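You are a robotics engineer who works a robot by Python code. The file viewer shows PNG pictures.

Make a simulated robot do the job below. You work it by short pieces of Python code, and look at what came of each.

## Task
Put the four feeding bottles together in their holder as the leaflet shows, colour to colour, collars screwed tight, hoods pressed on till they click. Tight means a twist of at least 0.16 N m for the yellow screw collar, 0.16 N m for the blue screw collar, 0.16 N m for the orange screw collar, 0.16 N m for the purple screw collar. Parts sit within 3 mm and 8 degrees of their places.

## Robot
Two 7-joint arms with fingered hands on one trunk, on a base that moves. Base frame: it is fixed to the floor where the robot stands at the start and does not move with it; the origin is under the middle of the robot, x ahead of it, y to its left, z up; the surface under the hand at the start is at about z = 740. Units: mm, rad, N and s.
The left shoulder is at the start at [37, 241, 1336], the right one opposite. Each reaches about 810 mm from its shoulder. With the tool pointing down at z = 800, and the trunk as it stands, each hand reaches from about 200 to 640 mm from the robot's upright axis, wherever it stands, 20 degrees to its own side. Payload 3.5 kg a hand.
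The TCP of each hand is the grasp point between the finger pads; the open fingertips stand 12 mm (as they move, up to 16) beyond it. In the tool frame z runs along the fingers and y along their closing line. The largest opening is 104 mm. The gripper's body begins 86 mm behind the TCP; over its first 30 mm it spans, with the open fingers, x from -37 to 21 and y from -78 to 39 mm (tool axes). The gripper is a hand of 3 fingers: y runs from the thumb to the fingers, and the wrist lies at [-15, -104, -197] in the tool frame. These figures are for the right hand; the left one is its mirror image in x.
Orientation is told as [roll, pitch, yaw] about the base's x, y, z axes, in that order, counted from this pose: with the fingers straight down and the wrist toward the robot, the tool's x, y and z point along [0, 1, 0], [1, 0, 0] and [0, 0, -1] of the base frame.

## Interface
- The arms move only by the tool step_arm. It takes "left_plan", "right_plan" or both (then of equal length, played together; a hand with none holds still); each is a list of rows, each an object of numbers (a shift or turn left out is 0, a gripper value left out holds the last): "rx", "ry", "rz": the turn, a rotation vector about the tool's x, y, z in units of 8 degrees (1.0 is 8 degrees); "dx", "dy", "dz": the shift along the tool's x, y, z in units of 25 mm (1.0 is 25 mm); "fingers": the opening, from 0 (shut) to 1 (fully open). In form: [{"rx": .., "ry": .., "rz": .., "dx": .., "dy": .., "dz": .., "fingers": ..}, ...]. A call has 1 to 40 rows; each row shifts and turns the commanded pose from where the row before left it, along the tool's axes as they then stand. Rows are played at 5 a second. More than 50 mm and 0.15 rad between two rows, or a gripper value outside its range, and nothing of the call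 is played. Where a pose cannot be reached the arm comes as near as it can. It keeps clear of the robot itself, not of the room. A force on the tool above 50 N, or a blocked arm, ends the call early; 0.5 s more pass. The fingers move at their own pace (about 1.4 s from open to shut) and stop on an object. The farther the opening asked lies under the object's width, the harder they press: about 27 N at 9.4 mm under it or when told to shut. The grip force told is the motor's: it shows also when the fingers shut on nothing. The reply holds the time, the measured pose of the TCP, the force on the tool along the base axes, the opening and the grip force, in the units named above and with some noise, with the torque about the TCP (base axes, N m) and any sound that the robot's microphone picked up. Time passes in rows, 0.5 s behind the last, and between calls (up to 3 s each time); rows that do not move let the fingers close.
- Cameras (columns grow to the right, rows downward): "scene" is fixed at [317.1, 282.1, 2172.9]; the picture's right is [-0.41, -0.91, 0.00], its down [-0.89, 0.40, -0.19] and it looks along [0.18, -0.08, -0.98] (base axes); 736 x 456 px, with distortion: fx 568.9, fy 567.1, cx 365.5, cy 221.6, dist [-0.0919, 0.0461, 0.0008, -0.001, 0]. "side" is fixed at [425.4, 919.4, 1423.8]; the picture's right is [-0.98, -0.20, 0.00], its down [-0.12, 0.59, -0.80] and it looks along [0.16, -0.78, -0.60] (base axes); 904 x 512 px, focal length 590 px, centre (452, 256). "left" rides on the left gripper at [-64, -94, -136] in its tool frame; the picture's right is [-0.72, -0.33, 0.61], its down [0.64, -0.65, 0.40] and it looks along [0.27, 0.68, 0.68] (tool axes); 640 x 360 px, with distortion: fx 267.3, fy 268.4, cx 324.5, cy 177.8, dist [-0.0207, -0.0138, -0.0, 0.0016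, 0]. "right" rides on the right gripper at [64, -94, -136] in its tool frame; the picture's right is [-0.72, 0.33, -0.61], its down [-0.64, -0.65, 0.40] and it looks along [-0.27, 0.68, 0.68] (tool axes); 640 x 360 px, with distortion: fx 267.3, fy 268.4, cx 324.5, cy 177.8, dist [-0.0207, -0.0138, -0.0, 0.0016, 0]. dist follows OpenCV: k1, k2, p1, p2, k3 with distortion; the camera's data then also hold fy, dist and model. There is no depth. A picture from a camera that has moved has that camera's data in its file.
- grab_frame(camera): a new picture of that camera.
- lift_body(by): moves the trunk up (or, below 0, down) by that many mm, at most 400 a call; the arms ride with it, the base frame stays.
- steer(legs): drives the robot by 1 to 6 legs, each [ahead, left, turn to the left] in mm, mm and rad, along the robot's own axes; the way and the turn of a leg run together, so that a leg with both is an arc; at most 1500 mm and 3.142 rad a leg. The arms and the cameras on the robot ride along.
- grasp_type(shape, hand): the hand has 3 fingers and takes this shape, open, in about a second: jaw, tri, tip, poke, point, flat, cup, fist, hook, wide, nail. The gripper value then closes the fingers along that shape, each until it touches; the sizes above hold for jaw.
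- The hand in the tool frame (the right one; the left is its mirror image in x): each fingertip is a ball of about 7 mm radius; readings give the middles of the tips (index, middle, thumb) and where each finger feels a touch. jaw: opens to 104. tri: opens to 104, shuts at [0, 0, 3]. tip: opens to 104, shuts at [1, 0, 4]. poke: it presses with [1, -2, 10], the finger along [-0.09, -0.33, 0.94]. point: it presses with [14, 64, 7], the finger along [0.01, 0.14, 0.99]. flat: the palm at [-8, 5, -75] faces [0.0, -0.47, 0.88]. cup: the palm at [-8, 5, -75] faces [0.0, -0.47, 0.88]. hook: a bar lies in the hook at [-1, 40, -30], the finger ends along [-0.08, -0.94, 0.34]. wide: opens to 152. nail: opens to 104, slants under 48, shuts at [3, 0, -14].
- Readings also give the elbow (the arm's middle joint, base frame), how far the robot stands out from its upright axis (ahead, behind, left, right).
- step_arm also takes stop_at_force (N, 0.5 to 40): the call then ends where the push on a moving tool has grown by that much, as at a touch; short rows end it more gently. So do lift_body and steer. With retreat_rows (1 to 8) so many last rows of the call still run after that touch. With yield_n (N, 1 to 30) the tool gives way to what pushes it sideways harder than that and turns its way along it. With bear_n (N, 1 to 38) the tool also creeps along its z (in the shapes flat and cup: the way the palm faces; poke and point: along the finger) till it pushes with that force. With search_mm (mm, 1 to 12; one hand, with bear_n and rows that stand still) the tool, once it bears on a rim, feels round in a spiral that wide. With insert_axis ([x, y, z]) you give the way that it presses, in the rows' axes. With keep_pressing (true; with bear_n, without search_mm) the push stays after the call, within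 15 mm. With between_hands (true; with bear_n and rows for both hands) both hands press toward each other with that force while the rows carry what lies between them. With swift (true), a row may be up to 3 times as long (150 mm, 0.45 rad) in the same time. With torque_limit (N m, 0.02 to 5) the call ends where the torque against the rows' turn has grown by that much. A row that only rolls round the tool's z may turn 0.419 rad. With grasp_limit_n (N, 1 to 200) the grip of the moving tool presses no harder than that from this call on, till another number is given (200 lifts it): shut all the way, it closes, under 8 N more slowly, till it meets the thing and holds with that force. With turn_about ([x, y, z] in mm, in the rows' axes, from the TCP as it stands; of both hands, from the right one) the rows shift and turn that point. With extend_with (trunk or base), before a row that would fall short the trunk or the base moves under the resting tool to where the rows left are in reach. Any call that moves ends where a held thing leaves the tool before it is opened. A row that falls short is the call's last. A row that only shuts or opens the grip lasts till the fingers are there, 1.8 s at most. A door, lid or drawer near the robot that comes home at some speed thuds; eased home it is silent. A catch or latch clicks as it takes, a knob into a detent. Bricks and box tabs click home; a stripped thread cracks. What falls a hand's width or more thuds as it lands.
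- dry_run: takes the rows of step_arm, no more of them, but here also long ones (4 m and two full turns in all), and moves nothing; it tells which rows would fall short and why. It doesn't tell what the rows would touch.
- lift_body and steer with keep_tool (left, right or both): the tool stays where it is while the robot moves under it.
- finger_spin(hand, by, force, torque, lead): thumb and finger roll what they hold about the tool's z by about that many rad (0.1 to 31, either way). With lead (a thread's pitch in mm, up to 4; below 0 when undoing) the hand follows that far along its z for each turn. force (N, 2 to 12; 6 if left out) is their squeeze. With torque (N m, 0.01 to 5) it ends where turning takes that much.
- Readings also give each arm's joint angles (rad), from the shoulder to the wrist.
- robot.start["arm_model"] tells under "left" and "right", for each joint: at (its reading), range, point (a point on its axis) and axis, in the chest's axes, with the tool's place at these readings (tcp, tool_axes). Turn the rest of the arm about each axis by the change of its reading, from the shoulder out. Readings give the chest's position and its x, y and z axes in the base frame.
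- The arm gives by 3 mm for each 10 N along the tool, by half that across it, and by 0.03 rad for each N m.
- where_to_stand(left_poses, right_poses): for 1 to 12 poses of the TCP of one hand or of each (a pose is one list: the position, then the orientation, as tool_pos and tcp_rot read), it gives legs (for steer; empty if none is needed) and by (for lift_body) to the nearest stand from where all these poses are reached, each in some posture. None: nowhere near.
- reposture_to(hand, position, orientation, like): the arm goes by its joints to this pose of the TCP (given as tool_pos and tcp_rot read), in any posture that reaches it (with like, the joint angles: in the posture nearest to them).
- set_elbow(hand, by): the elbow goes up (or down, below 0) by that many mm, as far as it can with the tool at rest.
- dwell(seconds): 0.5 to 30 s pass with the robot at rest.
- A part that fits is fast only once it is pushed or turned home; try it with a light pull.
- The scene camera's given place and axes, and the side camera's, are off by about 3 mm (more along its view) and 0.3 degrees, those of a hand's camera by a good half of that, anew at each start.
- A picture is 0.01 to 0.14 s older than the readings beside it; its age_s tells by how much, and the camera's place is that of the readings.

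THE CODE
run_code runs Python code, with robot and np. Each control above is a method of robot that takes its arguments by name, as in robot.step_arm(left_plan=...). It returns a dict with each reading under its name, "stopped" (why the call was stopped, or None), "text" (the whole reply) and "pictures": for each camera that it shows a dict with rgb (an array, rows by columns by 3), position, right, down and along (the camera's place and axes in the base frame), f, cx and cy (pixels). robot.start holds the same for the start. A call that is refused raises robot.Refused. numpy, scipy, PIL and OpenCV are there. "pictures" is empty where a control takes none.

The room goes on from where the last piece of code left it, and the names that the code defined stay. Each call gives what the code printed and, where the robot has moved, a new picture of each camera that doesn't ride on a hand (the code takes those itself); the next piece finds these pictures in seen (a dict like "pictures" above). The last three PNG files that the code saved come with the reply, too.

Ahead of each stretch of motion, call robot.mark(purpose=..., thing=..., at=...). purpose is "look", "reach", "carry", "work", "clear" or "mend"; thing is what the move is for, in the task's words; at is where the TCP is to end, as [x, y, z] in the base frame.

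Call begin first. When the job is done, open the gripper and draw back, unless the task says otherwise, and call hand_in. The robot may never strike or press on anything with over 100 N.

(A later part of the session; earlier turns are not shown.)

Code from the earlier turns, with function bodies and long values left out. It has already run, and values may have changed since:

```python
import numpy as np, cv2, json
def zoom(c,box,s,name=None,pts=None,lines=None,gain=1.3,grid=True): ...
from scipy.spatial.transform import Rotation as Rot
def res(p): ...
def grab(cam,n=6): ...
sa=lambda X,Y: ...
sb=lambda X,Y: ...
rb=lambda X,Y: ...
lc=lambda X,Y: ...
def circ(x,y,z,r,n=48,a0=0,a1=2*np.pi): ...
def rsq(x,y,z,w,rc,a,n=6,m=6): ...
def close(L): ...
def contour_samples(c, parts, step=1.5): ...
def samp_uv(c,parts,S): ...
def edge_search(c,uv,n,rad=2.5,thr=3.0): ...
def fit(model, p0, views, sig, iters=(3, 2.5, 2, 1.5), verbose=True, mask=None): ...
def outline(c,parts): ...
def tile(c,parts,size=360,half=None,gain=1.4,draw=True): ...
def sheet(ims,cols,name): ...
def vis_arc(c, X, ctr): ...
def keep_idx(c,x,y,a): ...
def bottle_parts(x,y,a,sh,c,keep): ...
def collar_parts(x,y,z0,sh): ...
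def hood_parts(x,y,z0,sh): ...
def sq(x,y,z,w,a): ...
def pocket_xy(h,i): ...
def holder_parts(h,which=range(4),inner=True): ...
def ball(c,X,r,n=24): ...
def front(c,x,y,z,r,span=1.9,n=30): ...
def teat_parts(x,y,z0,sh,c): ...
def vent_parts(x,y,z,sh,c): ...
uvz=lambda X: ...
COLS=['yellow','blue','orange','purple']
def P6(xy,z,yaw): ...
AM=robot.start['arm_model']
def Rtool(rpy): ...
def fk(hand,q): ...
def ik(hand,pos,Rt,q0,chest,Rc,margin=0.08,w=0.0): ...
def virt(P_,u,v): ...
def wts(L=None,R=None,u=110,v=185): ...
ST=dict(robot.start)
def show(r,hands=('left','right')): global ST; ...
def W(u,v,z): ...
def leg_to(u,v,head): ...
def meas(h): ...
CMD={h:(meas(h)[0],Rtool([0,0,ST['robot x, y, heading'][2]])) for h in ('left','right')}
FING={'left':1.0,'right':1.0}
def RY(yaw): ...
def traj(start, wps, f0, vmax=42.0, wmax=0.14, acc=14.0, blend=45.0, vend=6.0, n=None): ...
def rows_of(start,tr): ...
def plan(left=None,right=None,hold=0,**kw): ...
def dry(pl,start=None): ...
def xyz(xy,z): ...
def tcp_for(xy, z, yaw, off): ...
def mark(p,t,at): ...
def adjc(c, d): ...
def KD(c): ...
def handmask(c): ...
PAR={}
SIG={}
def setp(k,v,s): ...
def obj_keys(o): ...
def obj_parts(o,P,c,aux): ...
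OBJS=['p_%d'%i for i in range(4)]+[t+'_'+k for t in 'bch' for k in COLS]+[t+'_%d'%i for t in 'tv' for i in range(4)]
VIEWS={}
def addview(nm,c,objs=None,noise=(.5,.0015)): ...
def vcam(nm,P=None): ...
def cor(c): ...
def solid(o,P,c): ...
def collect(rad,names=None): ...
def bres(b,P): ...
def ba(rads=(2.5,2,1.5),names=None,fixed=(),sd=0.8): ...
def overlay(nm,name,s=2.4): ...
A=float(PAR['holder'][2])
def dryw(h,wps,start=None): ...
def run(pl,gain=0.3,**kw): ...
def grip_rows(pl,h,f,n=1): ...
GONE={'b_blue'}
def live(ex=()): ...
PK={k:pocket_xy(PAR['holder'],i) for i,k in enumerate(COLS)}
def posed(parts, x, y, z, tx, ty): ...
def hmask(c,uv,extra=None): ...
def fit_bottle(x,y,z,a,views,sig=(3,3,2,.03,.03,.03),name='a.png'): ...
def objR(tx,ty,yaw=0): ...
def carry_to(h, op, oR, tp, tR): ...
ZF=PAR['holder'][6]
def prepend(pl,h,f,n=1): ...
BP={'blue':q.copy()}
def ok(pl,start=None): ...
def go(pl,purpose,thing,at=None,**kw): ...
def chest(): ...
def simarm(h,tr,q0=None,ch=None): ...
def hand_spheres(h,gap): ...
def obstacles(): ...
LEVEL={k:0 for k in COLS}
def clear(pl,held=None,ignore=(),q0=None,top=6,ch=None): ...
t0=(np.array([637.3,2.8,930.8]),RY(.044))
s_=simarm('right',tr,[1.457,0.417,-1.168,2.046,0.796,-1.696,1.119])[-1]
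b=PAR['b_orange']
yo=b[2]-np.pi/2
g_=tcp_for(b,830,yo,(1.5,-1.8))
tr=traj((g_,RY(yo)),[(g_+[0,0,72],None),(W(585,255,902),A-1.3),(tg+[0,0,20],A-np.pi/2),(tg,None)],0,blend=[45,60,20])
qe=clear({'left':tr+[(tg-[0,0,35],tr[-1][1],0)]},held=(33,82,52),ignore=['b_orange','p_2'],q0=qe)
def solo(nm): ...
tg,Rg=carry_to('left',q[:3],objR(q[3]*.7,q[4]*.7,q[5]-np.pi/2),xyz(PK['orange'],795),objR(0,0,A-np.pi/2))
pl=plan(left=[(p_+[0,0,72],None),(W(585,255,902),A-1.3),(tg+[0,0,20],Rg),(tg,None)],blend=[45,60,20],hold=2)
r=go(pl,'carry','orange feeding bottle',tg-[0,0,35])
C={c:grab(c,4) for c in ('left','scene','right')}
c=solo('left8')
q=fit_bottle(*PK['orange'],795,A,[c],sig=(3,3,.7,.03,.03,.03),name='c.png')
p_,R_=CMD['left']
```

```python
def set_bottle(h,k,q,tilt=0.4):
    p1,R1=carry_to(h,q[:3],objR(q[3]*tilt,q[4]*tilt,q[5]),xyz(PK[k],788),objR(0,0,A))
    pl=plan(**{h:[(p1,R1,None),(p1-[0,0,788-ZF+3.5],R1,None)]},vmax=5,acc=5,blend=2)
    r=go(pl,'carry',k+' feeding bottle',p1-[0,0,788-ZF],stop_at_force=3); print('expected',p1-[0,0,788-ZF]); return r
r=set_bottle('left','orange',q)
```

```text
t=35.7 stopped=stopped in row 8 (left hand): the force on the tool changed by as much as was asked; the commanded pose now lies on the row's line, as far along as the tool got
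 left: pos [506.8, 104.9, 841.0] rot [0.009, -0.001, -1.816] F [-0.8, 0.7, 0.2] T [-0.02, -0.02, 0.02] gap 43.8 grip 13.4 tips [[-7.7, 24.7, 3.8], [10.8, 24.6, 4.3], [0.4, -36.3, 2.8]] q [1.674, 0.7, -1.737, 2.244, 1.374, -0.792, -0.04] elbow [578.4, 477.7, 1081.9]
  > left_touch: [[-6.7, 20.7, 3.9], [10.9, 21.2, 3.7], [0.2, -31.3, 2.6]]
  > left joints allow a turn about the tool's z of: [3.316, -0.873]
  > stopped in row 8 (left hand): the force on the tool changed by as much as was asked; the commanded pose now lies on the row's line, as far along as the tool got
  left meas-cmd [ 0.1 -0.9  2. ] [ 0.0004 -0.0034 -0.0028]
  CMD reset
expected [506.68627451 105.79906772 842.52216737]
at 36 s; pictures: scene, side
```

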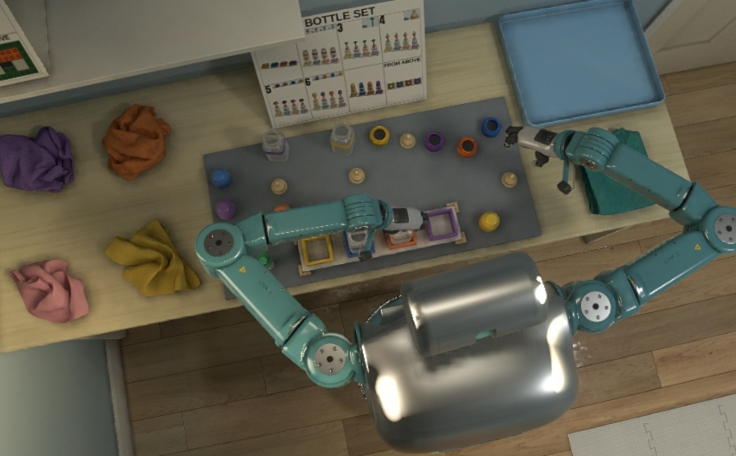

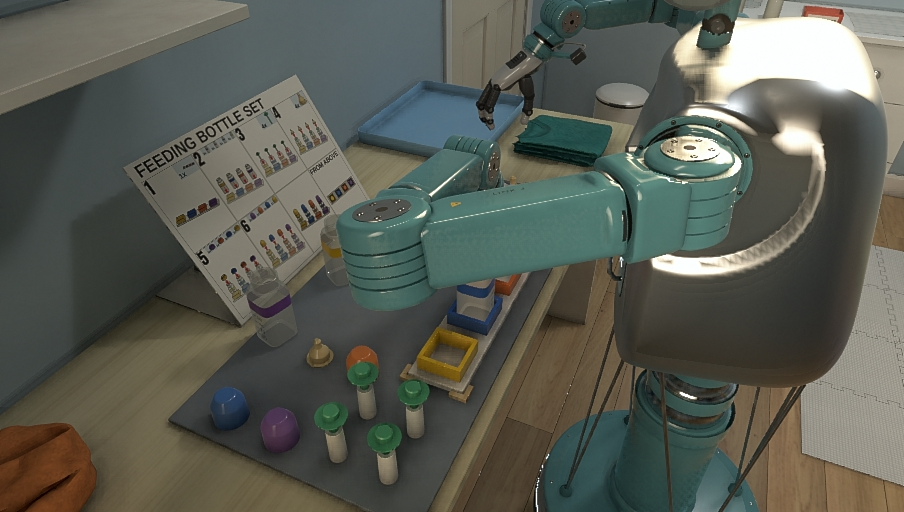

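```python
LEVEL['orange']=1
def release_and(h,f,wps,**kw):
    FING[h]=f; pl=plan(**{h:wps},**kw); prepend(pl,h,f); return pl
def split(pl,n): return {h:t[:n] for h,t in pl.items()},{h:t[n:] for h,t in pl.items()}
b=PAR['b_purple']; yo=b[2]; g_=tcp_for(b,830,yo,(1.5,-3.5)); p_,R_=CMD['left']
pl=release_and('left',0.72,[(p_+[0,0,90],None,None),(g_+[0,0,100],yo,0.74),(g_,yo,None)],blend=[30,40])
qe=clear(pl,ignore=['b_purple'])
tg=tcp_for(PK['purple'],877,A-np.pi/2,(1.5,-4.5))
tr=traj((g_,RY(yo)),[(g_+[0,0,80],None),(W(625,400,910),A-0.6),(W(590,170,905),A-1.3),(tg+[0,0,20],A-np.pi/2),(tg,None)],0,blend=[45,60,70,20])
qe=clear({'left':tr+[(tg-[0,0,35],tr[-1][1],0)]},held=(33,82,52),ignore=['b_purple','p_3'],q0=qe)
print(len(pl['left'])+len(tr), ok({'left':pl['left']+tr[1::2]+[(tg-[0,0,35],tr[-1][1],0)]}))
```

```text
left rows 18 ikerr 0.3 end q [ 1.7   0.93 -1.73  1.49  1.27 -0.74  0.45] elbow [ 544.  537. 1092.] min elbow z 1081
    [('tip', 'A_orange', -1, 0), ('thumb', 'A_orange', 2, 0), ('fing', 'A_orange', 16, 0), ('thumb', 'A_blue', 17, 0), ('palm', 'A_orange', 19, 0), ('tip', 'A_blue', 25, 0)]
left rows 18 ikerr 0.2 end q [ 1.71  0.33 -1.76  2.05  1.27 -0.79  0.24] elbow [ 599.  366. 1086.] min elbow z 1086
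    [('thumb', 'A_orange', 25, 17), ('held', 'A_orange', 31, 13), ('held', 'p_2', 32, 17), ('held', 't_1', 34, 8), ('tip', 'A_orange', 36, 17), ('held', 't_0', 42, 0)]
35 True
at 36 s; pictures: scene, side
```

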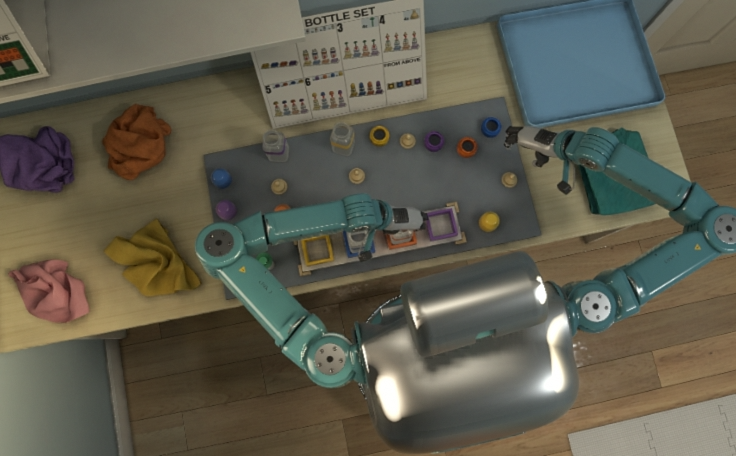

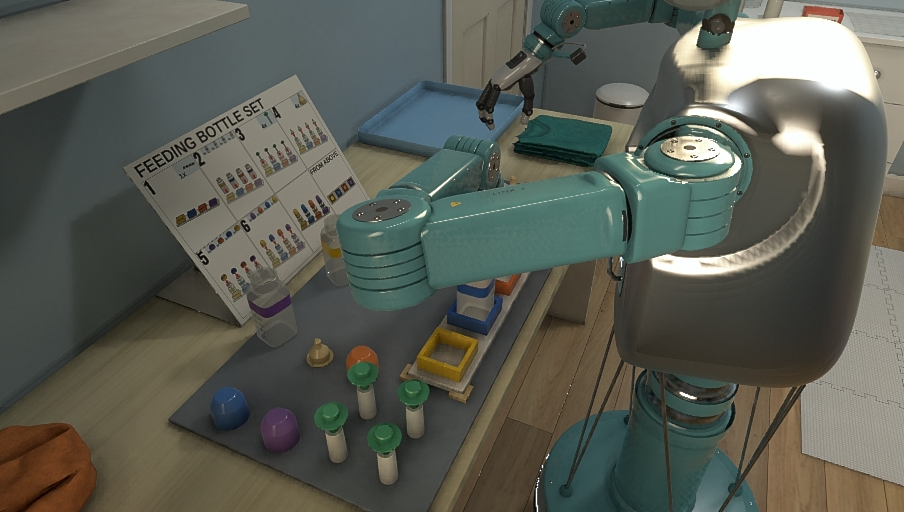

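```python
def let_go(h,f,up,thing,**kw):
    p_,R_=CMD[h]; pl=release_and(h,f,[(p_+[0,0,up],None,None)],acc=20,vend=14)
    return go(pl,'clear',thing,**kw)
r=let_go('left',0.72,62,'orange feeding bottle')
c=grab('left',4); addview('left9',c,live(['p_2','p_1'])); c=solo('left9')
q=fit_bottle(*PK['orange'],ZF,A,[c],sig=(3,3,.3,.003,.003,.03),name='c.png'); print(q.round(3),q[:2]-PK['orange'],q[5]-A); BP['orange']=q
p_,R_=CMD['left']
pl=plan(left=[(p_+W(20,20,26),None,None),(g_+[0,0,100],yo,0.74),(g_,yo,None)],blend=[30,40])
clear(pl,ignore=['b_purple'])
pl['left'].append(pl['left'][-1]); grip_rows(pl,'left',0.0)
r=go(pl,'reach','purple feeding bottle',grasp_limit_n=14)
GONE.add('b_purple')
C={n:grab(n,4) for n in ('left','side')}; zoom(C['left'],(0,0,640,360),2.2,'a.png',grid=False); addview('left10',C['left'],live(['p_1','p_2'])); c=solo('left10')
q=fit_bottle(*PAR['b_purple'][:2],PAR['zm'][0],PAR['b_purple'][2],[c,cor(C['side'])],sig=(3,3,.3,.03,.03,.03),name='b.png'); print(q.round(3),q[:2]-PAR['b_purple'][:2])
p_,R_=CMD['left']; print('in tool',(R_.T@(q[:3]-p_)).round(1),(R_.T@objR(q[3],q[4])[:,2]).round(3))
```

```text
t=38.3 stopped=None
 left: pos [508.1, 105.4, 902.2] rot [0.008, 0.001, -1.814] F [-0.1, 0.6, -0.1] T [0.02, -0.02, 0.0] gap 75.0 grip 0.1 tips [[-5.8, 45.1, 4.2], [10.2, 44.2, 4.1], [0.6, -46.1, 3.0]] q [1.787, 0.716, -1.627, 2.279, 1.559, -0.883, -0.04] elbow [574.9, 480.5, 1113.5]
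  > left joints allow a turn about the tool's z of: [3.316, -0.698]
  left meas-cmd [ 1.3  0.5 -0.8] [0.0022 0.0005 0.002 ]
left9 208 mad 0.23 [ 0.32 -0.45 -0.04] [0.8 1.4 0.2]
[510.531 110.165 760.114  -0.007  -0.     -0.219] [2.11975262 0.44407619] 0.003427359099187899
left rows 16 ikerr 0.1 end q [ 1.69  0.93 -1.71  1.49  1.26 -0.74  0.44] elbow [ 544.  538. 1090.] min elbow z 1090
    [('tip', 'A_orange', 23, 0), ('tip', 'A_blue', 36, 1), ('fing', 'A_orange', 39, 0), ('thumb', 'A_orange', 41, 0), ('thumb', 'A_blue', 43, 0), ('tip', 't_0', 48, 15)]
t=43.5 stopped=None
 left: pos [839.3, 301.8, 828.8] rot [-0.002, 0.003, -0.483] F [0.3, 0.3, 0.0] T [-0.03, -0.01, -0.02] gap 46.6 grip 14.1 tips [[-5.8, 28.9, 4.2], [11.3, 29.2, 3.8], [0.6, -32.7, 2.8]] q [1.684, 0.934, -1.707, 1.499, 1.257, -0.749, 0.454] elbow [546.2, 539.6, 1088.6]
  > left_mean force: [-0.06, 0.02, 0.02]
  > left_touch: [[-5.1, 24.5, 3.6], [11.2, 24.1, 4.1], [-0.1, -28.2, 3.1]]
  > right_mean force: [0.03, 0.02, 0.2]
  > left joints allow a turn about the tool's z of: [1.222, -2.269]
  left meas-cmd [-0.9 -1.1 -1.2] [-0.0004  0.0036  0.0049]
left10 69 mad 0.94 [0. 0. 0.] [0. 0. 0.]
[839.716 303.613 747.044  -0.003   0.004  -0.471] [ 1.95244031 -2.20874371]
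in tool [ 0.9 -0.6 82.6] [ 0.002 -0.005 -1.   ]
at 43 s; pictures: scene, side, c.png, a.png, b.png
```

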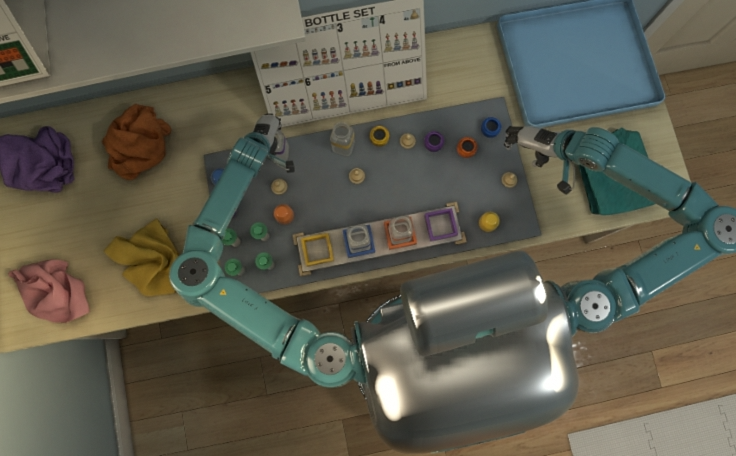

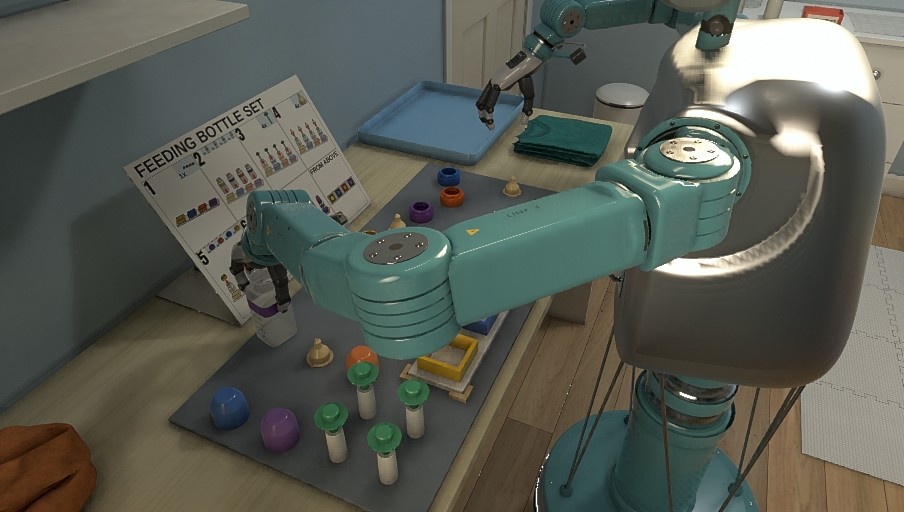

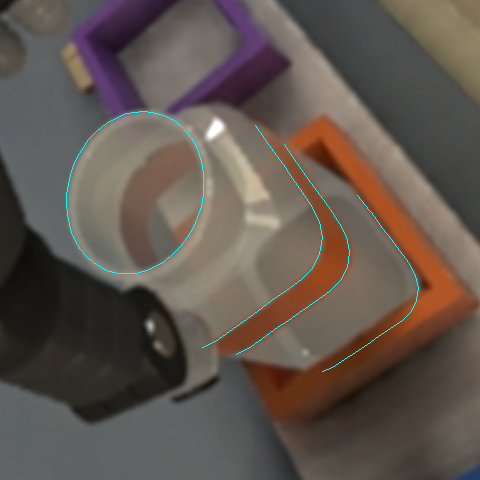

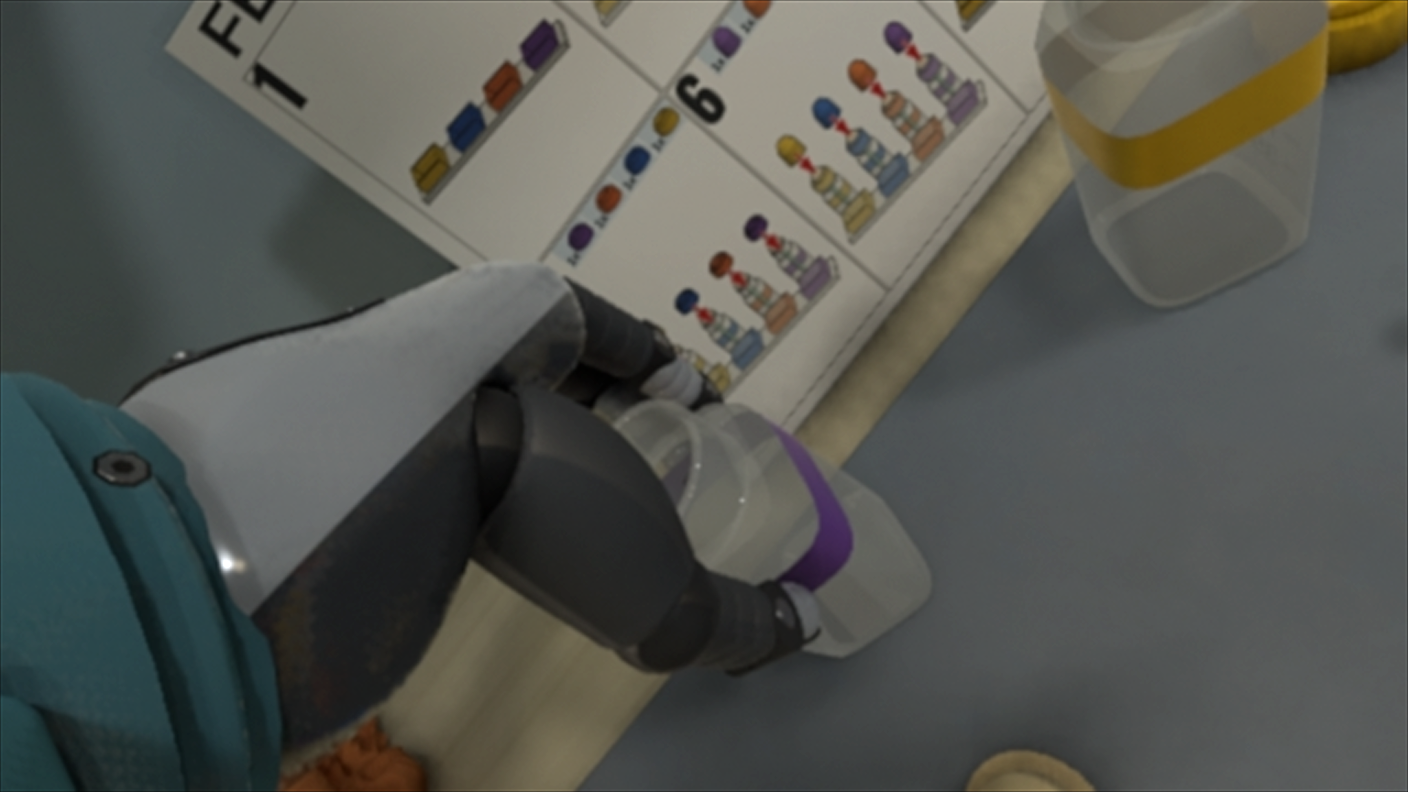

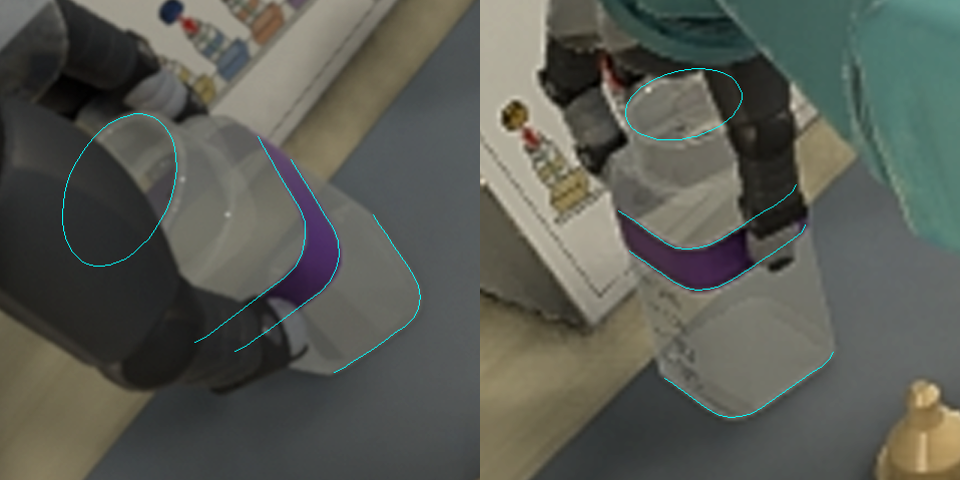

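```python
import inspect
class Exact(str): pass
def ba(rads=(2.5,2,1.5),names=None,free=None,sd=0.8,verbose=True):
    keys=[k for k in PAR if free is None or k in free]; off=dict(zip(keys,np.cumsum([0]+[len(PAR[k]) for k in keys]))); N=sum(len(PAR[k]) for k in keys)
    for rad in rads:
        blocks=collect(rad,names)
        for it in range(2):
            Hs=np.zeros((N,N)); g=np.zeros(N)
            for k in keys:
                i=np.arange(off[k],off[k]+len(PAR[k])); Hs[i,i]+=1/SIG[k][1]**2; g[i]+=(PAR[k]-SIG[k][0])/SIG[k][1]**2
            for b in blocks:
                r0=bres(b,PAR); w=1/(1+(r0/0.4)**2)/sd**2; idx=[];J=[]
                for k in ['cam_'+VIEWS[b[0]][0]['name'],'n_'+b[0]]+obj_keys(b[1]):
                    if k not in off: continue
                    for j in range(len(PAR[k])):
                        P=dict(PAR); P[k]=PAR[k].copy(); P[k][j]+=1e-4; J.append((bres(b,P)-r0)/1e-4); idx.append(off[k]+j)
                if not idx: continue
                J=np.array(J); Hs[np.ix_(idx,idx)]+=(J*w)@J.T; g[idx]+=(J*w)@r0
            dx=-np.linalg.solve(Hs,g)
            for k in keys: PAR[k]=PAR[k]+dx[off[k]:off[k]+len(PAR[k])]
    cov=np.sqrt(np.diag(np.linalg.inv(Hs))); SD={k:cov[off[k]:off[k]+len(PAR[k])] for k in keys}
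    for nm in (names or VIEWS) if verbose else []:
        rr=[bres(b,PAR) for b in blocks if b[0]==nm]
        if rr: rr=np.concatenate(rr); print(nm,len(rr),'mad',np.median(np.abs(rr)).round(2),PAR['n_'+nm][:3].round(2),(PAR['n_'+nm][3:]*1e3).round(1))
    return SD
def solo(nm): ba((3,2,1.5),names=[nm],free=['n_'+nm]); return vcam(nm)
NV=[10]
def look(h,objs,n=4,name='a.png'):
    NV[0]+=1; nm=h+str(NV[0]); c=grab(h,n); addview(nm,c,objs)
    if name: zoom(c,(0,0,640,360),2.2,name,grid=False)
    return solo(nm)
solo('left10')
p_,R_=CMD['left']
tg=tcp_for(PK['purple'],877,A-np.pi/2,(1.2,-2.2))
pl=plan(left=[(p_+[0,0,80],None),(W(625,400,910),A-0.6),(W(590,170,905),A-1.3),(tg+[0,0,20],A-np.pi/2),(tg,None)],blend=[45,60,70,20],hold=2)
clear(pl,held=(33,82,52))
r=go(pl,'carry','purple feeding bottle',tg-[0,0,35])
c=look('left',live(['p_3','p_2','p_1']))
q=fit_bottle(*PK['purple'],794.5,A,[c],sig=(3,3,.7,.02,.02,.03),name='c.png'); print(q.round(3),q[:2]-PK['purple'],q[5]-A)
p_,R_=CMD['left']; print('in tool',(R_.T@(q[:3]-p_)).round(1),(R_.T@objR(q[3],q[4])[:,2]).round(3))
zoom(c,(330,130,560,360),5,'b.png',lines=outline(c,holder_parts(PAR['holder'],[3])))
```

```text
left10 203 mad 0.28 [-0.67  1.04 -0.32] [-2.5 -0.6  0.2]
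left rows 19 ikerr 0.3 end q [ 1.76  0.34 -1.68  2.08  1.36 -0.84  0.23] elbow [ 600.  371. 1102.] min elbow z 1093
    [('held', 'p_3', 11, 16), ('held', 'A_orange', 30, 13), ('held', 'p_2', 32, 16), ('held', 't_1', 34, 8), ('tip', 'A_orange', 35, 16), ('thumb', 'A_orange', 37, 16)]
t=47.5 stopped=None
 left: pos [483.9, 6.4, 876.5] rot [-0.001, -0.006, -1.79] F [0.0, 0.0, 0.2] T [-0.01, -0.03, -0.05] gap 44.9 grip 13.5 tips [[-4.7, 28.2, 4.5], [11.3, 29.2, 3.8], [-0.9, -33.2, 3.2]] q [1.758, 0.347, -1.686, 2.08, 1.354, -0.834, 0.225] elbow [599.1, 371.7, 1101.3]
  > left_mean force: [0.39, -0.62, -0.36]
  > left_touch: [[-6.5, 23.9, 4.0], [8.9, 24.3, 4.4], [-1.0, -27.8, 2.3]]
  > right_mean force: [0.01, 0.38, 0.41]
  > left joints allow a turn about the tool's z of: [3.142, -2.618]
  left meas-cmd [ 0.3  1.  -0.5] [-0.0056  0.0023  0.0033]
left11 116 mad 0.3 [ 0.23 -0.29 -0.9 ] [-0.3  0.3  1.3]
[486.269   5.944 794.676   0.002   0.008  -0.207] [ 1.03571031 -1.33574509] 0.015369247186719698
in tool [ 2.5 -1.  82.2] [ 0.    -0.006 -1.   ]
at 48 s; pictures: scene, side, a.png, c.png, b.png
```

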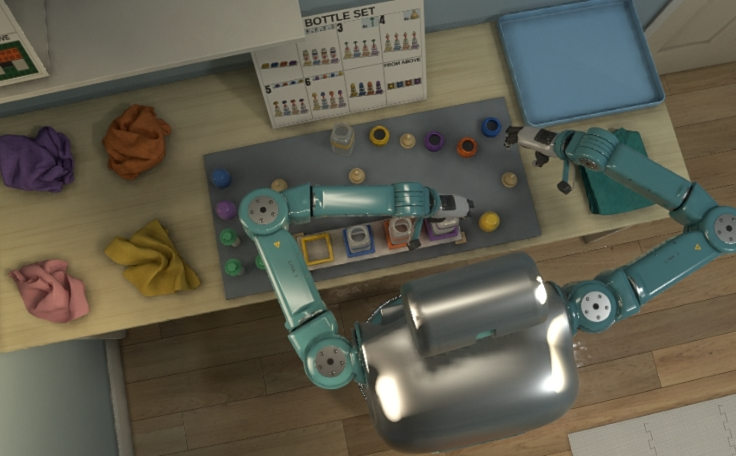

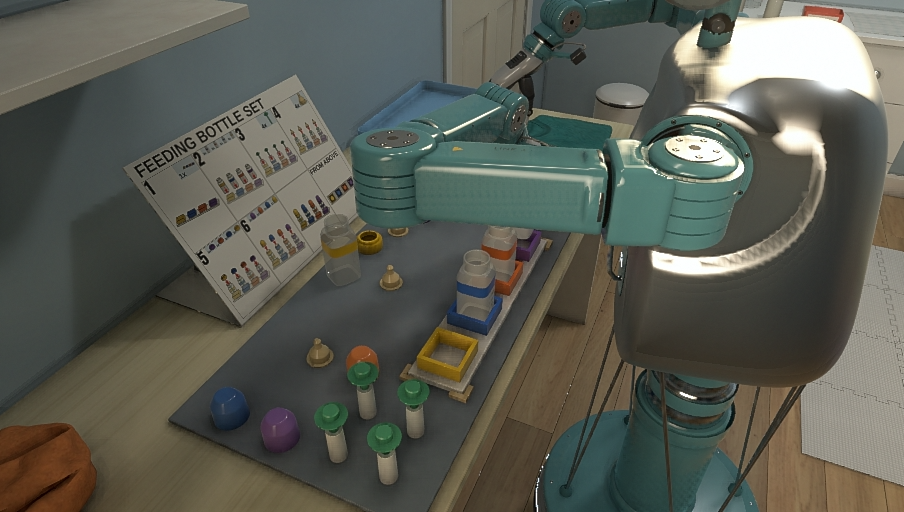

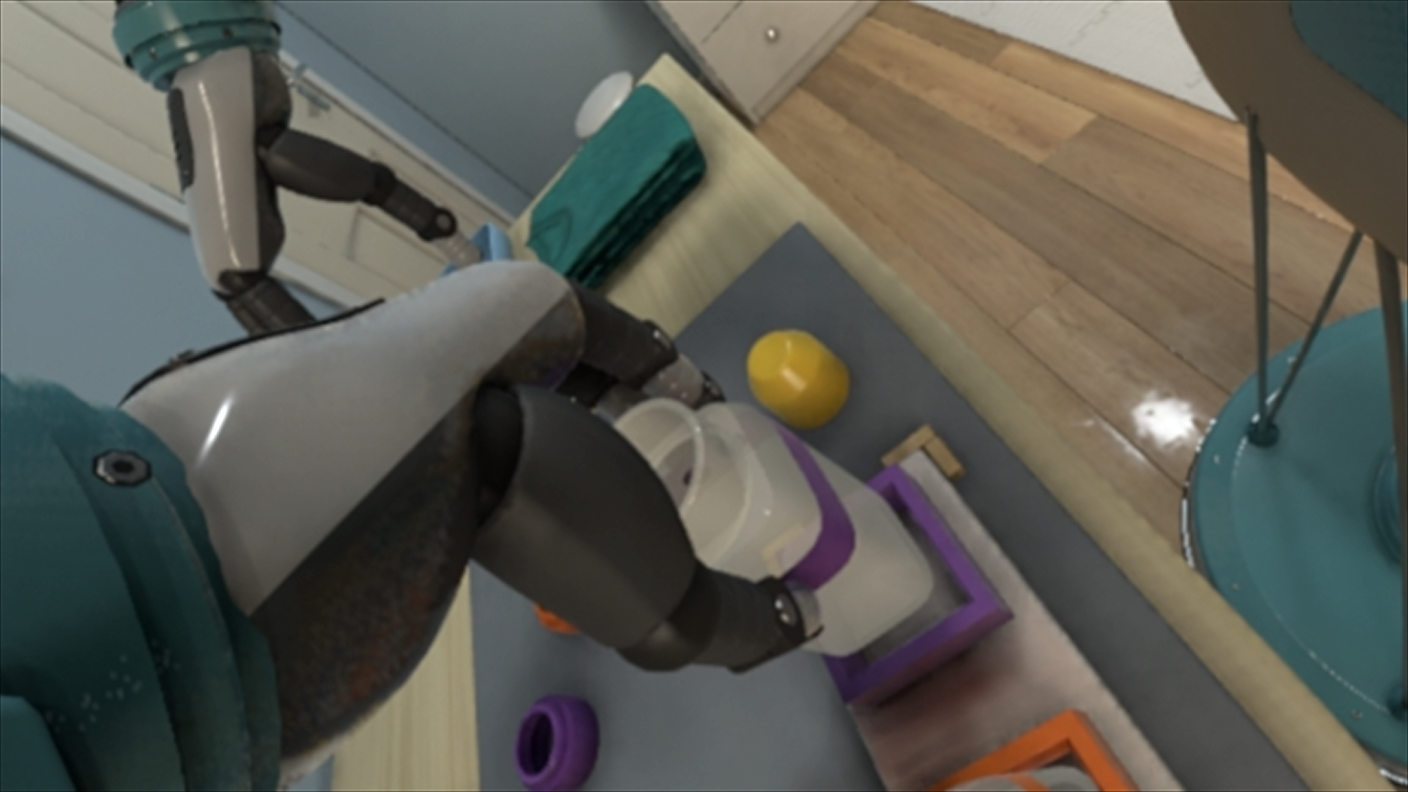

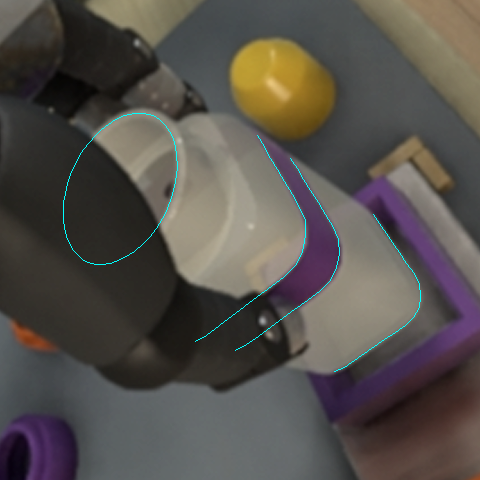

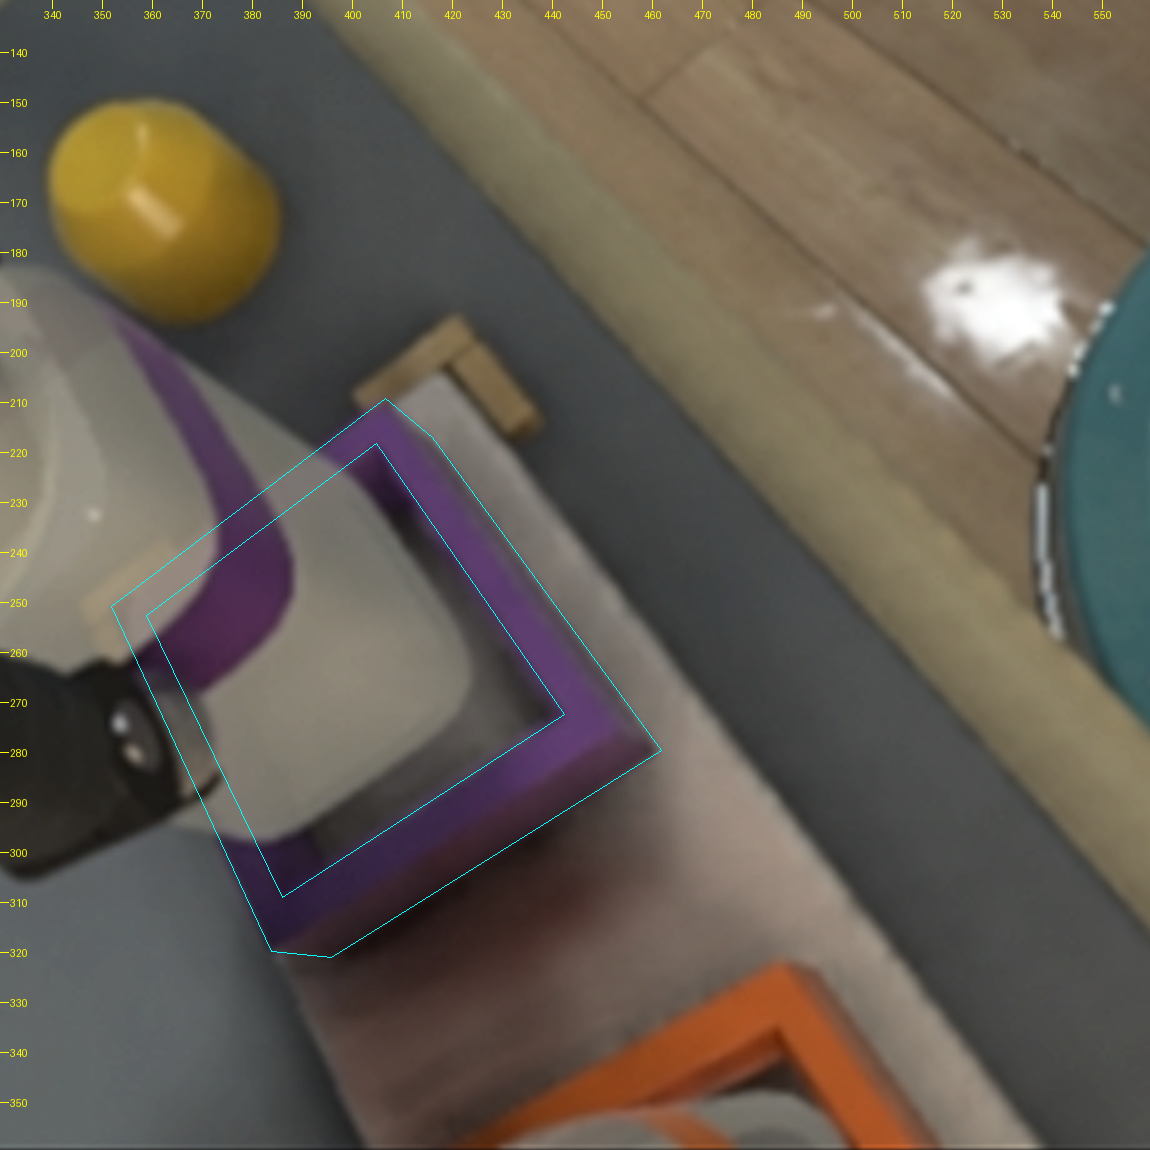

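```python
q[:2]=PK['purple']+0.75*(q[:2]-PK['purple'])
r=set_bottle('left','purple',q)
b=PAR['b_yellow']; yo=b[2]; g_=tcp_for(b,830,yo,(1.5,-2))
tg=tcp_for(PK['yellow'],877,A-np.pi/2,(1.5,-3))
p_,R_=CMD['left']
t1=traj(CMD['left'],[(p_+[0,0,88],None),(g_+[0,0,100],yo),(g_,yo)],.72)
t2=traj((g_,RY(yo)),[(g_+[0,0,80],None),(W(580,425,905),A-1.2),(tg+[0,0,20],A-np.pi/2),(tg,None)],0,blend=[45,60,20])
qe=clear({'left':t1},ignore=['b_yellow'])
clear({'left':t2+[(tg-[0,0,35],t2[-1][1],0)]},held=(33,82,52),q0=qe,ignore=['b_yellow','p_0'])
print(ok({'left':t1+t2+[(tg-[0,0,35],t2[-1][1],0),(tg+[0,0,30],t2[-1][1],0)]}))
```

```text
t=49.5 stopped=None
 left: pos [482.7, 5.7, 840.6] rot [-0.001, -0.001, -1.805] F [0.1, -0.2, -0.6] T [-0.02, 0.02, -0.02] gap 44.9 grip 13.4 tips [[-4.7, 28.2, 4.5], [11.3, 29.2, 3.8], [-0.9, -33.2, 3.2]] q [1.681, 0.337, -1.738, 2.051, 1.267, -0.799, 0.206] elbow [599.6, 372.4, 1080.5]
  > left_touch: [[-6.7, 23.4, 3.7], [10.4, 23.8, 4.6], [-0.7, -28.7, 2.9]]
  > left joints allow a turn about the tool's z of: [3.142, -2.618]
  left meas-cmd [-0.1 -0.8  1.7] [-0.002   0.0013  0.0027]
expected [482.81933079   6.49128058 842.42946271]
left rows 15 ikerr 0.3 end q [ 1.7   0.64 -1.73  1.57  1.14 -0.79  0.61] elbow [ 583.  460. 1087.] min elbow z 1086
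    [('thumb', 'A_orange', 15, 0), ('tip', 'A_orange', 21, 0), ('tip', 'p_3', 55, 0), ('tip', 't_1', 57, 14), ('tip', 'p_2', 58, 0), ('tip', 'c_yellow', 62, 14)]
left rows 14 ikerr 0.2 end q [ 1.63  1.42 -1.7   2.24  1.91 -0.93 -0.96] elbow [ 433.  634. 1099.] min elbow z 1092
    [('fing', 'A_blue', 16, 13), ('held', 'p_1', 25, 13), ('tip', 'A_blue', 28, 13), ('held', 'h_orange', 34, 8), ('held', 'c_yellow', 35, 0), ('held', 'A_blue', 36, 11)]
True
at 49 s; pictures: scene, side
```

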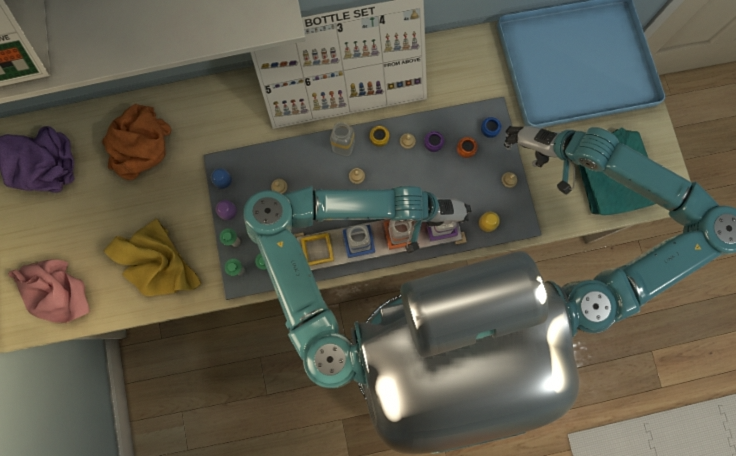

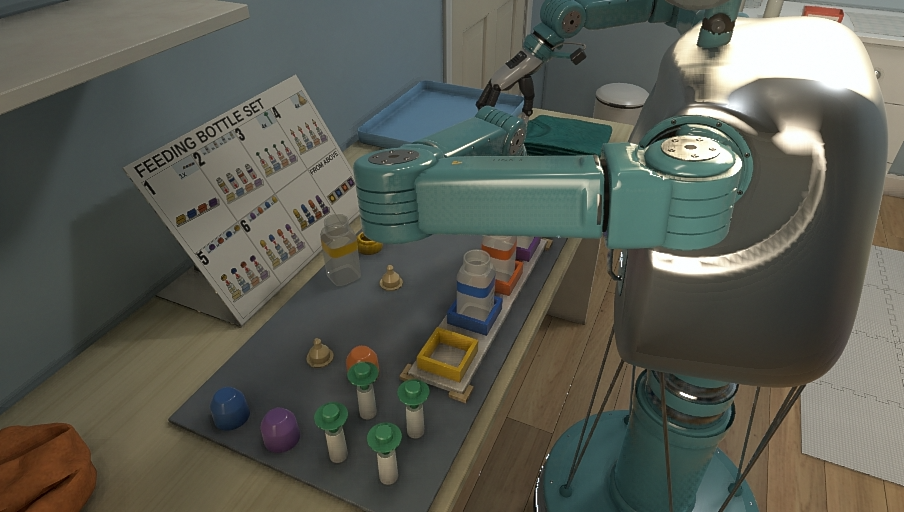

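```python
LEVEL['purple']=1
r=let_go('left',0.72,64,'purple feeding bottle')
c=look('left',live(['p_3','p_2','p_1']),name=None)
q=fit_bottle(*PK['purple'],ZF,A,[c],sig=(3,3,.5,.003,.003,.03),name='c.png'); print(q.round(3),q[:2]-PK['purple'],q[5]-A); BP['purple']=q
p_,R_=CMD['left']
pl=plan(left=[(p_+W(20,15,26),None,None),(g_+[0,0,100],yo,0.74),(g_,yo,None)],blend=[30,40])
clear(pl,ignore=['b_yellow'])
pl['left'].append(pl['left'][-1]); grip_rows(pl,'left',0.0)
r=go(pl,'reach','yellow feeding bottle',grasp_limit_n=14)
GONE.add('b_yellow')
c=look('left',live(['p_1','p_2','p_3']))
q=fit_bottle(*PAR['b_yellow'][:2],PAR['zm'][0],PAR['b_yellow'][2],[c],sig=(3,3,.3,.02,.02,.03),name='b.png'); print(q.round(3),q[:2]-PAR['b_yellow'][:2])
p_,R_=CMD['left']; print('in tool',(R_.T@(q[:3]-p_)).round(1),(R_.T@objR(q[3],q[4])[:,2]).round(3))
```

```text
t=51.9 stopped=None
 left: pos [483.5, 7.3, 903.6] rot [-0.001, -0.001, -1.805] F [-0.8, 0.3, -0.3] T [0.0, -0.04, -0.01] gap 76.7 grip 0.1 tips [[-6.4, 43.4, 4.0], [11.4, 44.5, 4.5], [0.1, -46.4, 3.4]] q [1.819, 0.349, -1.642, 2.093, 1.445, -0.864, 0.206] elbow [602.9, 376.2, 1121.1]
  > left joints allow a turn about the tool's z of: [3.142, -2.618]
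  left meas-cmd [0.7 1.  0.2] [-0.0014  0.0009  0.0019]
left12 109 mad 0.27 [-0.08 -0.52 -0.82] [ 0.4 -0.6  0.4]
[485.489   7.593 759.856  -0.001   0.003  -0.225] [0.25527454 0.31315251] -0.0023024913996946006
left rows 14 ikerr 0.1 end q [ 1.71  0.64 -1.75  1.58  1.15 -0.79  0.62] elbow [ 584.  460. 1089.] min elbow z 1089
    [('tip', 'A_purple', 23, 0), ('tip', 'A_orange', 36, 0), ('fing', 'A_purple', 39, 0), ('thumb', 'A_orange', 42, 0), ('thumb', 'A_purple', 43, 0), ('tip', 't_1', 57, 13)]
t=56.8 stopped=None
 left: pos [784.3, 141.3, 830.5] rot [-0.002, 0.004, -0.732] F [-0.2, 0.1, 0.0] T [0.0, 0.0, 0.0] gap 47.4 grip 14.2 tips [[-5.6, 27.4, 4.2], [10.6, 28.2, 3.8], [-0.1, -34.5, 2.5]] q [1.719, 0.641, -1.751, 1.574, 1.157, -0.789, 0.614] elbow [583.0, 461.5, 1090.4]
  > left_mean force: [0.1, -0.15, 0.05]
  > left_touch: [[-6.1, 23.2, 3.2], [11.0, 22.6, 3.8], [-0.1, -29.5, 3.5]]
  > right_mean force: [-0.04, -0.05, 0.0]
  > left joints allow a turn about the tool's z of: [1.396, -2.269]
  left meas-cmd [-0.7  0.2  0.5] [0.0012 0.0043 0.0004]
left13 325 mad 0.34 [-1.26  0.05 -0.21] [ 2.6 -0.2  0.8]
[783.635 143.952 748.249  -0.003   0.005  -0.731] [-0.92818217  0.40864645]
in tool [ 1.3 -2.7 81.9] [ 0.001 -0.006 -1.   ]
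at 57 s; pictures: scene, side, c.png, a.png, b.png
```

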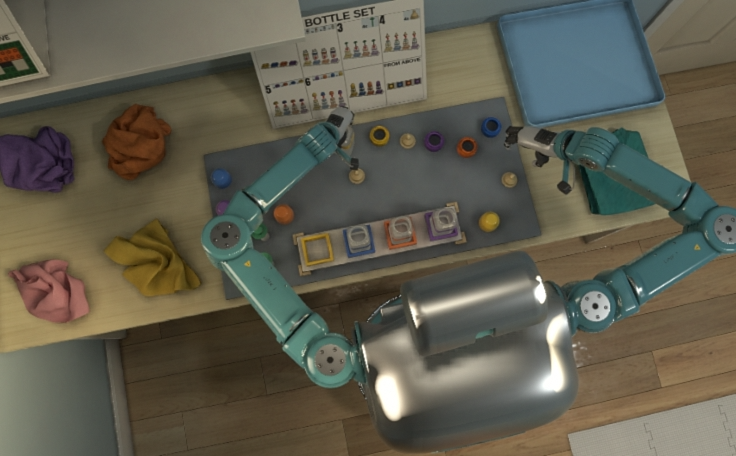

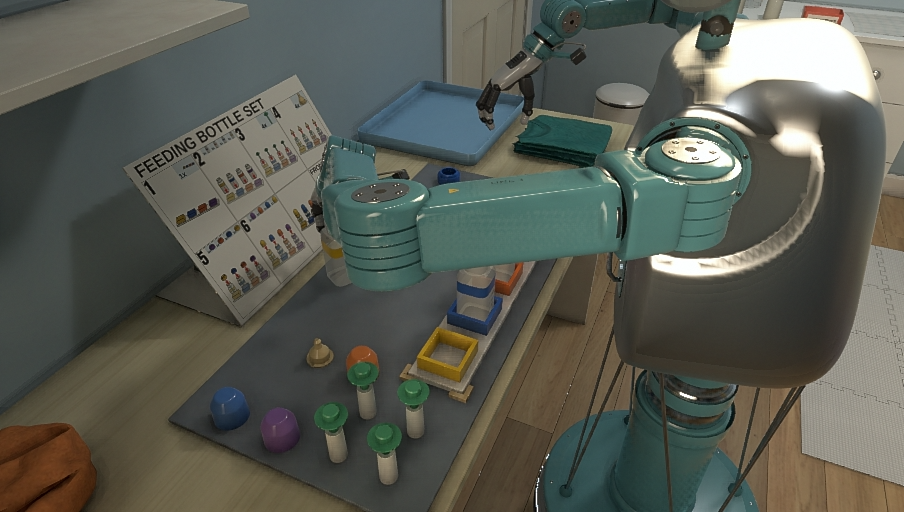

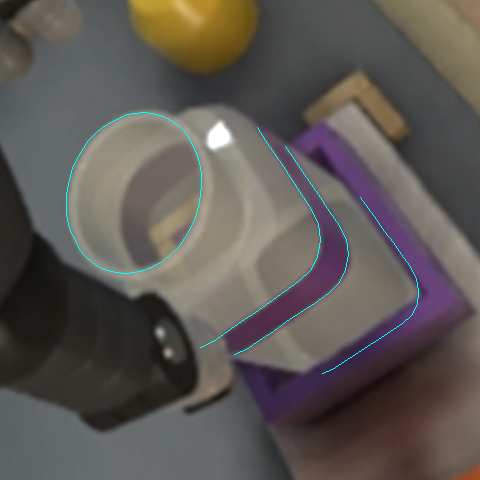

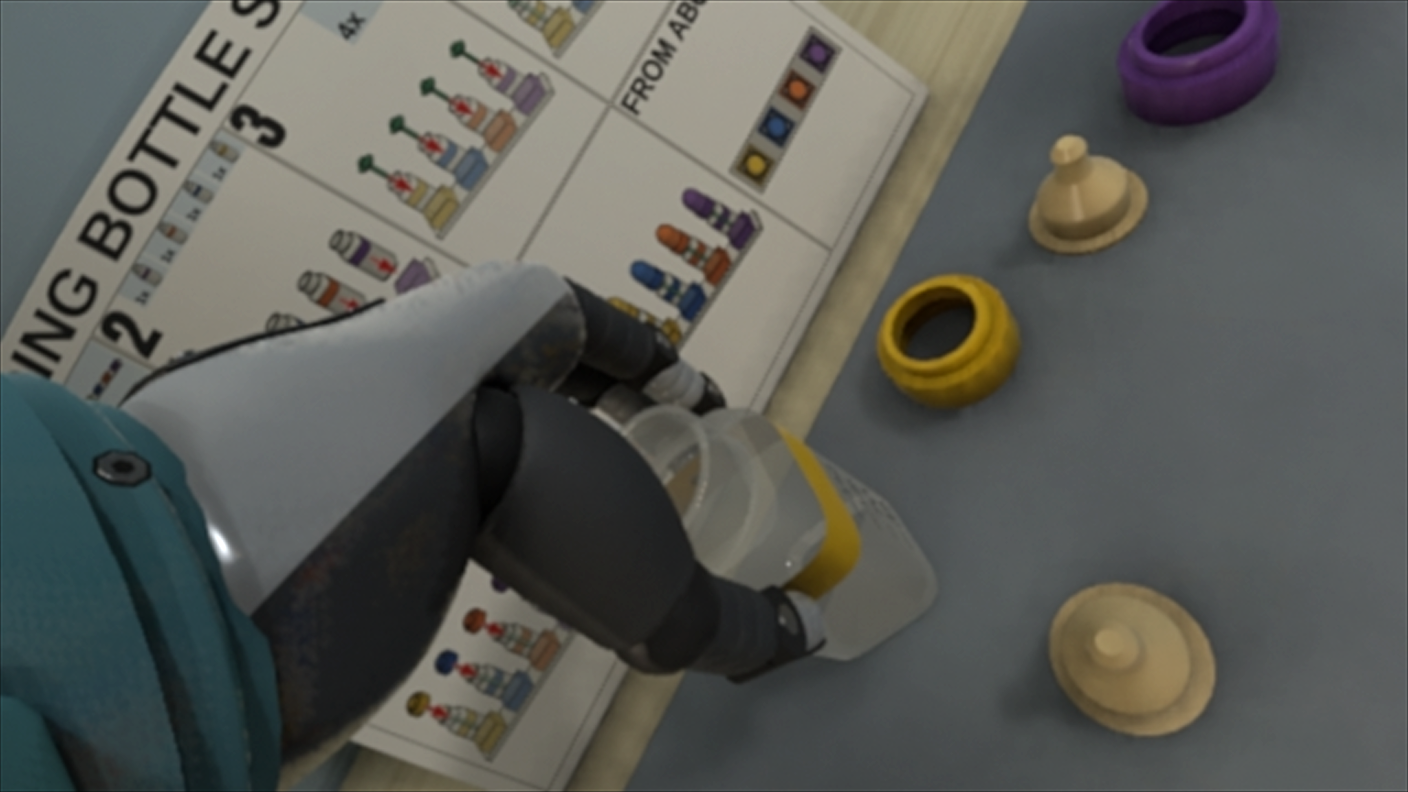

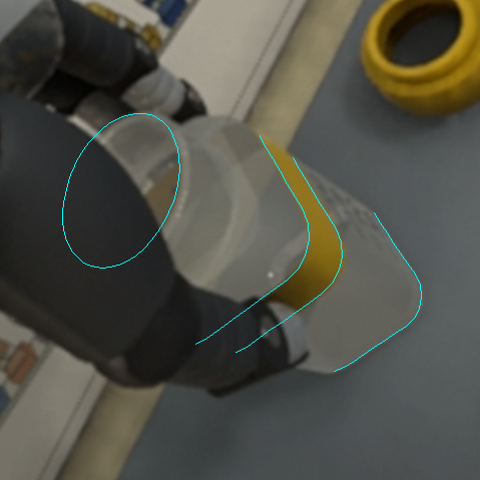

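```python
p_,R_=CMD['left']
tg=tcp_for(PK['yellow'],877,A-np.pi/2,(1.5,-3))
pl=plan(left=[(p_+[0,0,80],None),(W(580,425,905),A-1.2),(tg+[0,0,20],A-np.pi/2),(tg,None)],blend=[45,60,20],hold=2)
clear(pl,held=(33,82,52))
r=go(pl,'carry','yellow feeding bottle',tg-[0,0,35])
c=look('left',live(['p_0','p_1','p_2','p_3']))
q=fit_bottle(*PK['yellow'],795,A,[c],sig=(3,3,.7,.02,.02,.03),name='c.png'); print(q.round(3),q[:2]-PK['yellow'],q[5]-A)
p_,R_=CMD['left']; print('in tool',(R_.T@(q[:3]-p_)).round(1),(R_.T@objR(q[3],q[4])[:,2]).round(3))
zoom(c,(330,130,560,360),5,'b.png',lines=outline(c,holder_parts(PAR['holder'],[0])))
```

```text
left rows 15 ikerr 0.2 end q [ 1.73  1.44 -1.66  2.27  1.97 -1.02 -0.91] elbow [ 428.  636. 1106.] min elbow z 1095
    [('held', 'p_0', 11, 12), ('held', 'p_1', 27, 12), ('tip', 'A_blue', 30, 12), ('fing', 'A_blue', 30, 12), ('held', 'h_orange', 34, 8), ('held', 'c_yellow', 35, 0)]
t=60.0 stopped=None
 left: pos [552.2, 311.5, 877.4] rot [-0.002, 0.002, -1.795] F [-1.2, -0.3, -1.3] T [-0.01, 0.01, 0.0] gap 45.3 grip 13.9 tips [[-5.6, 27.4, 4.2], [11.0, 27.9, 4.1], [-0.5, -34.4, 3.3]] q [1.628, 1.436, -1.56, 2.258, 1.962, -1.031, -0.909] elbow [425.6, 636.7, 1103.6]
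  > left_mean force: [0.11, -0.07, -0.74]
  > left_touch: [[-5.8, 22.8, 4.8], [10.6, 22.4, 4.0], [0.3, -28.9, 3.0]]
  > right_mean force: [0.05, -0.18, 0.27]
  > left joints allow a turn about the tool's z of: [2.967, -0.524]
  left meas-cmd [-0.4 -0.5  0.4] [ 0.0024  0.0015 -0.0017]
left14 25 mad 0.4 [ 0.3  -0.19 -0.06] [1.  1.5 0.7]
[554.239 314.061 794.861   0.01   -0.001  -0.215] [-0.52877537 -0.54392027] 0.00796548097661795
in tool [ 1.2 -2.5 82.3] [ 0.009 -0.002 -1.   ]
at 60 s; pictures: scene, side, a.png, c.png, b.png
```

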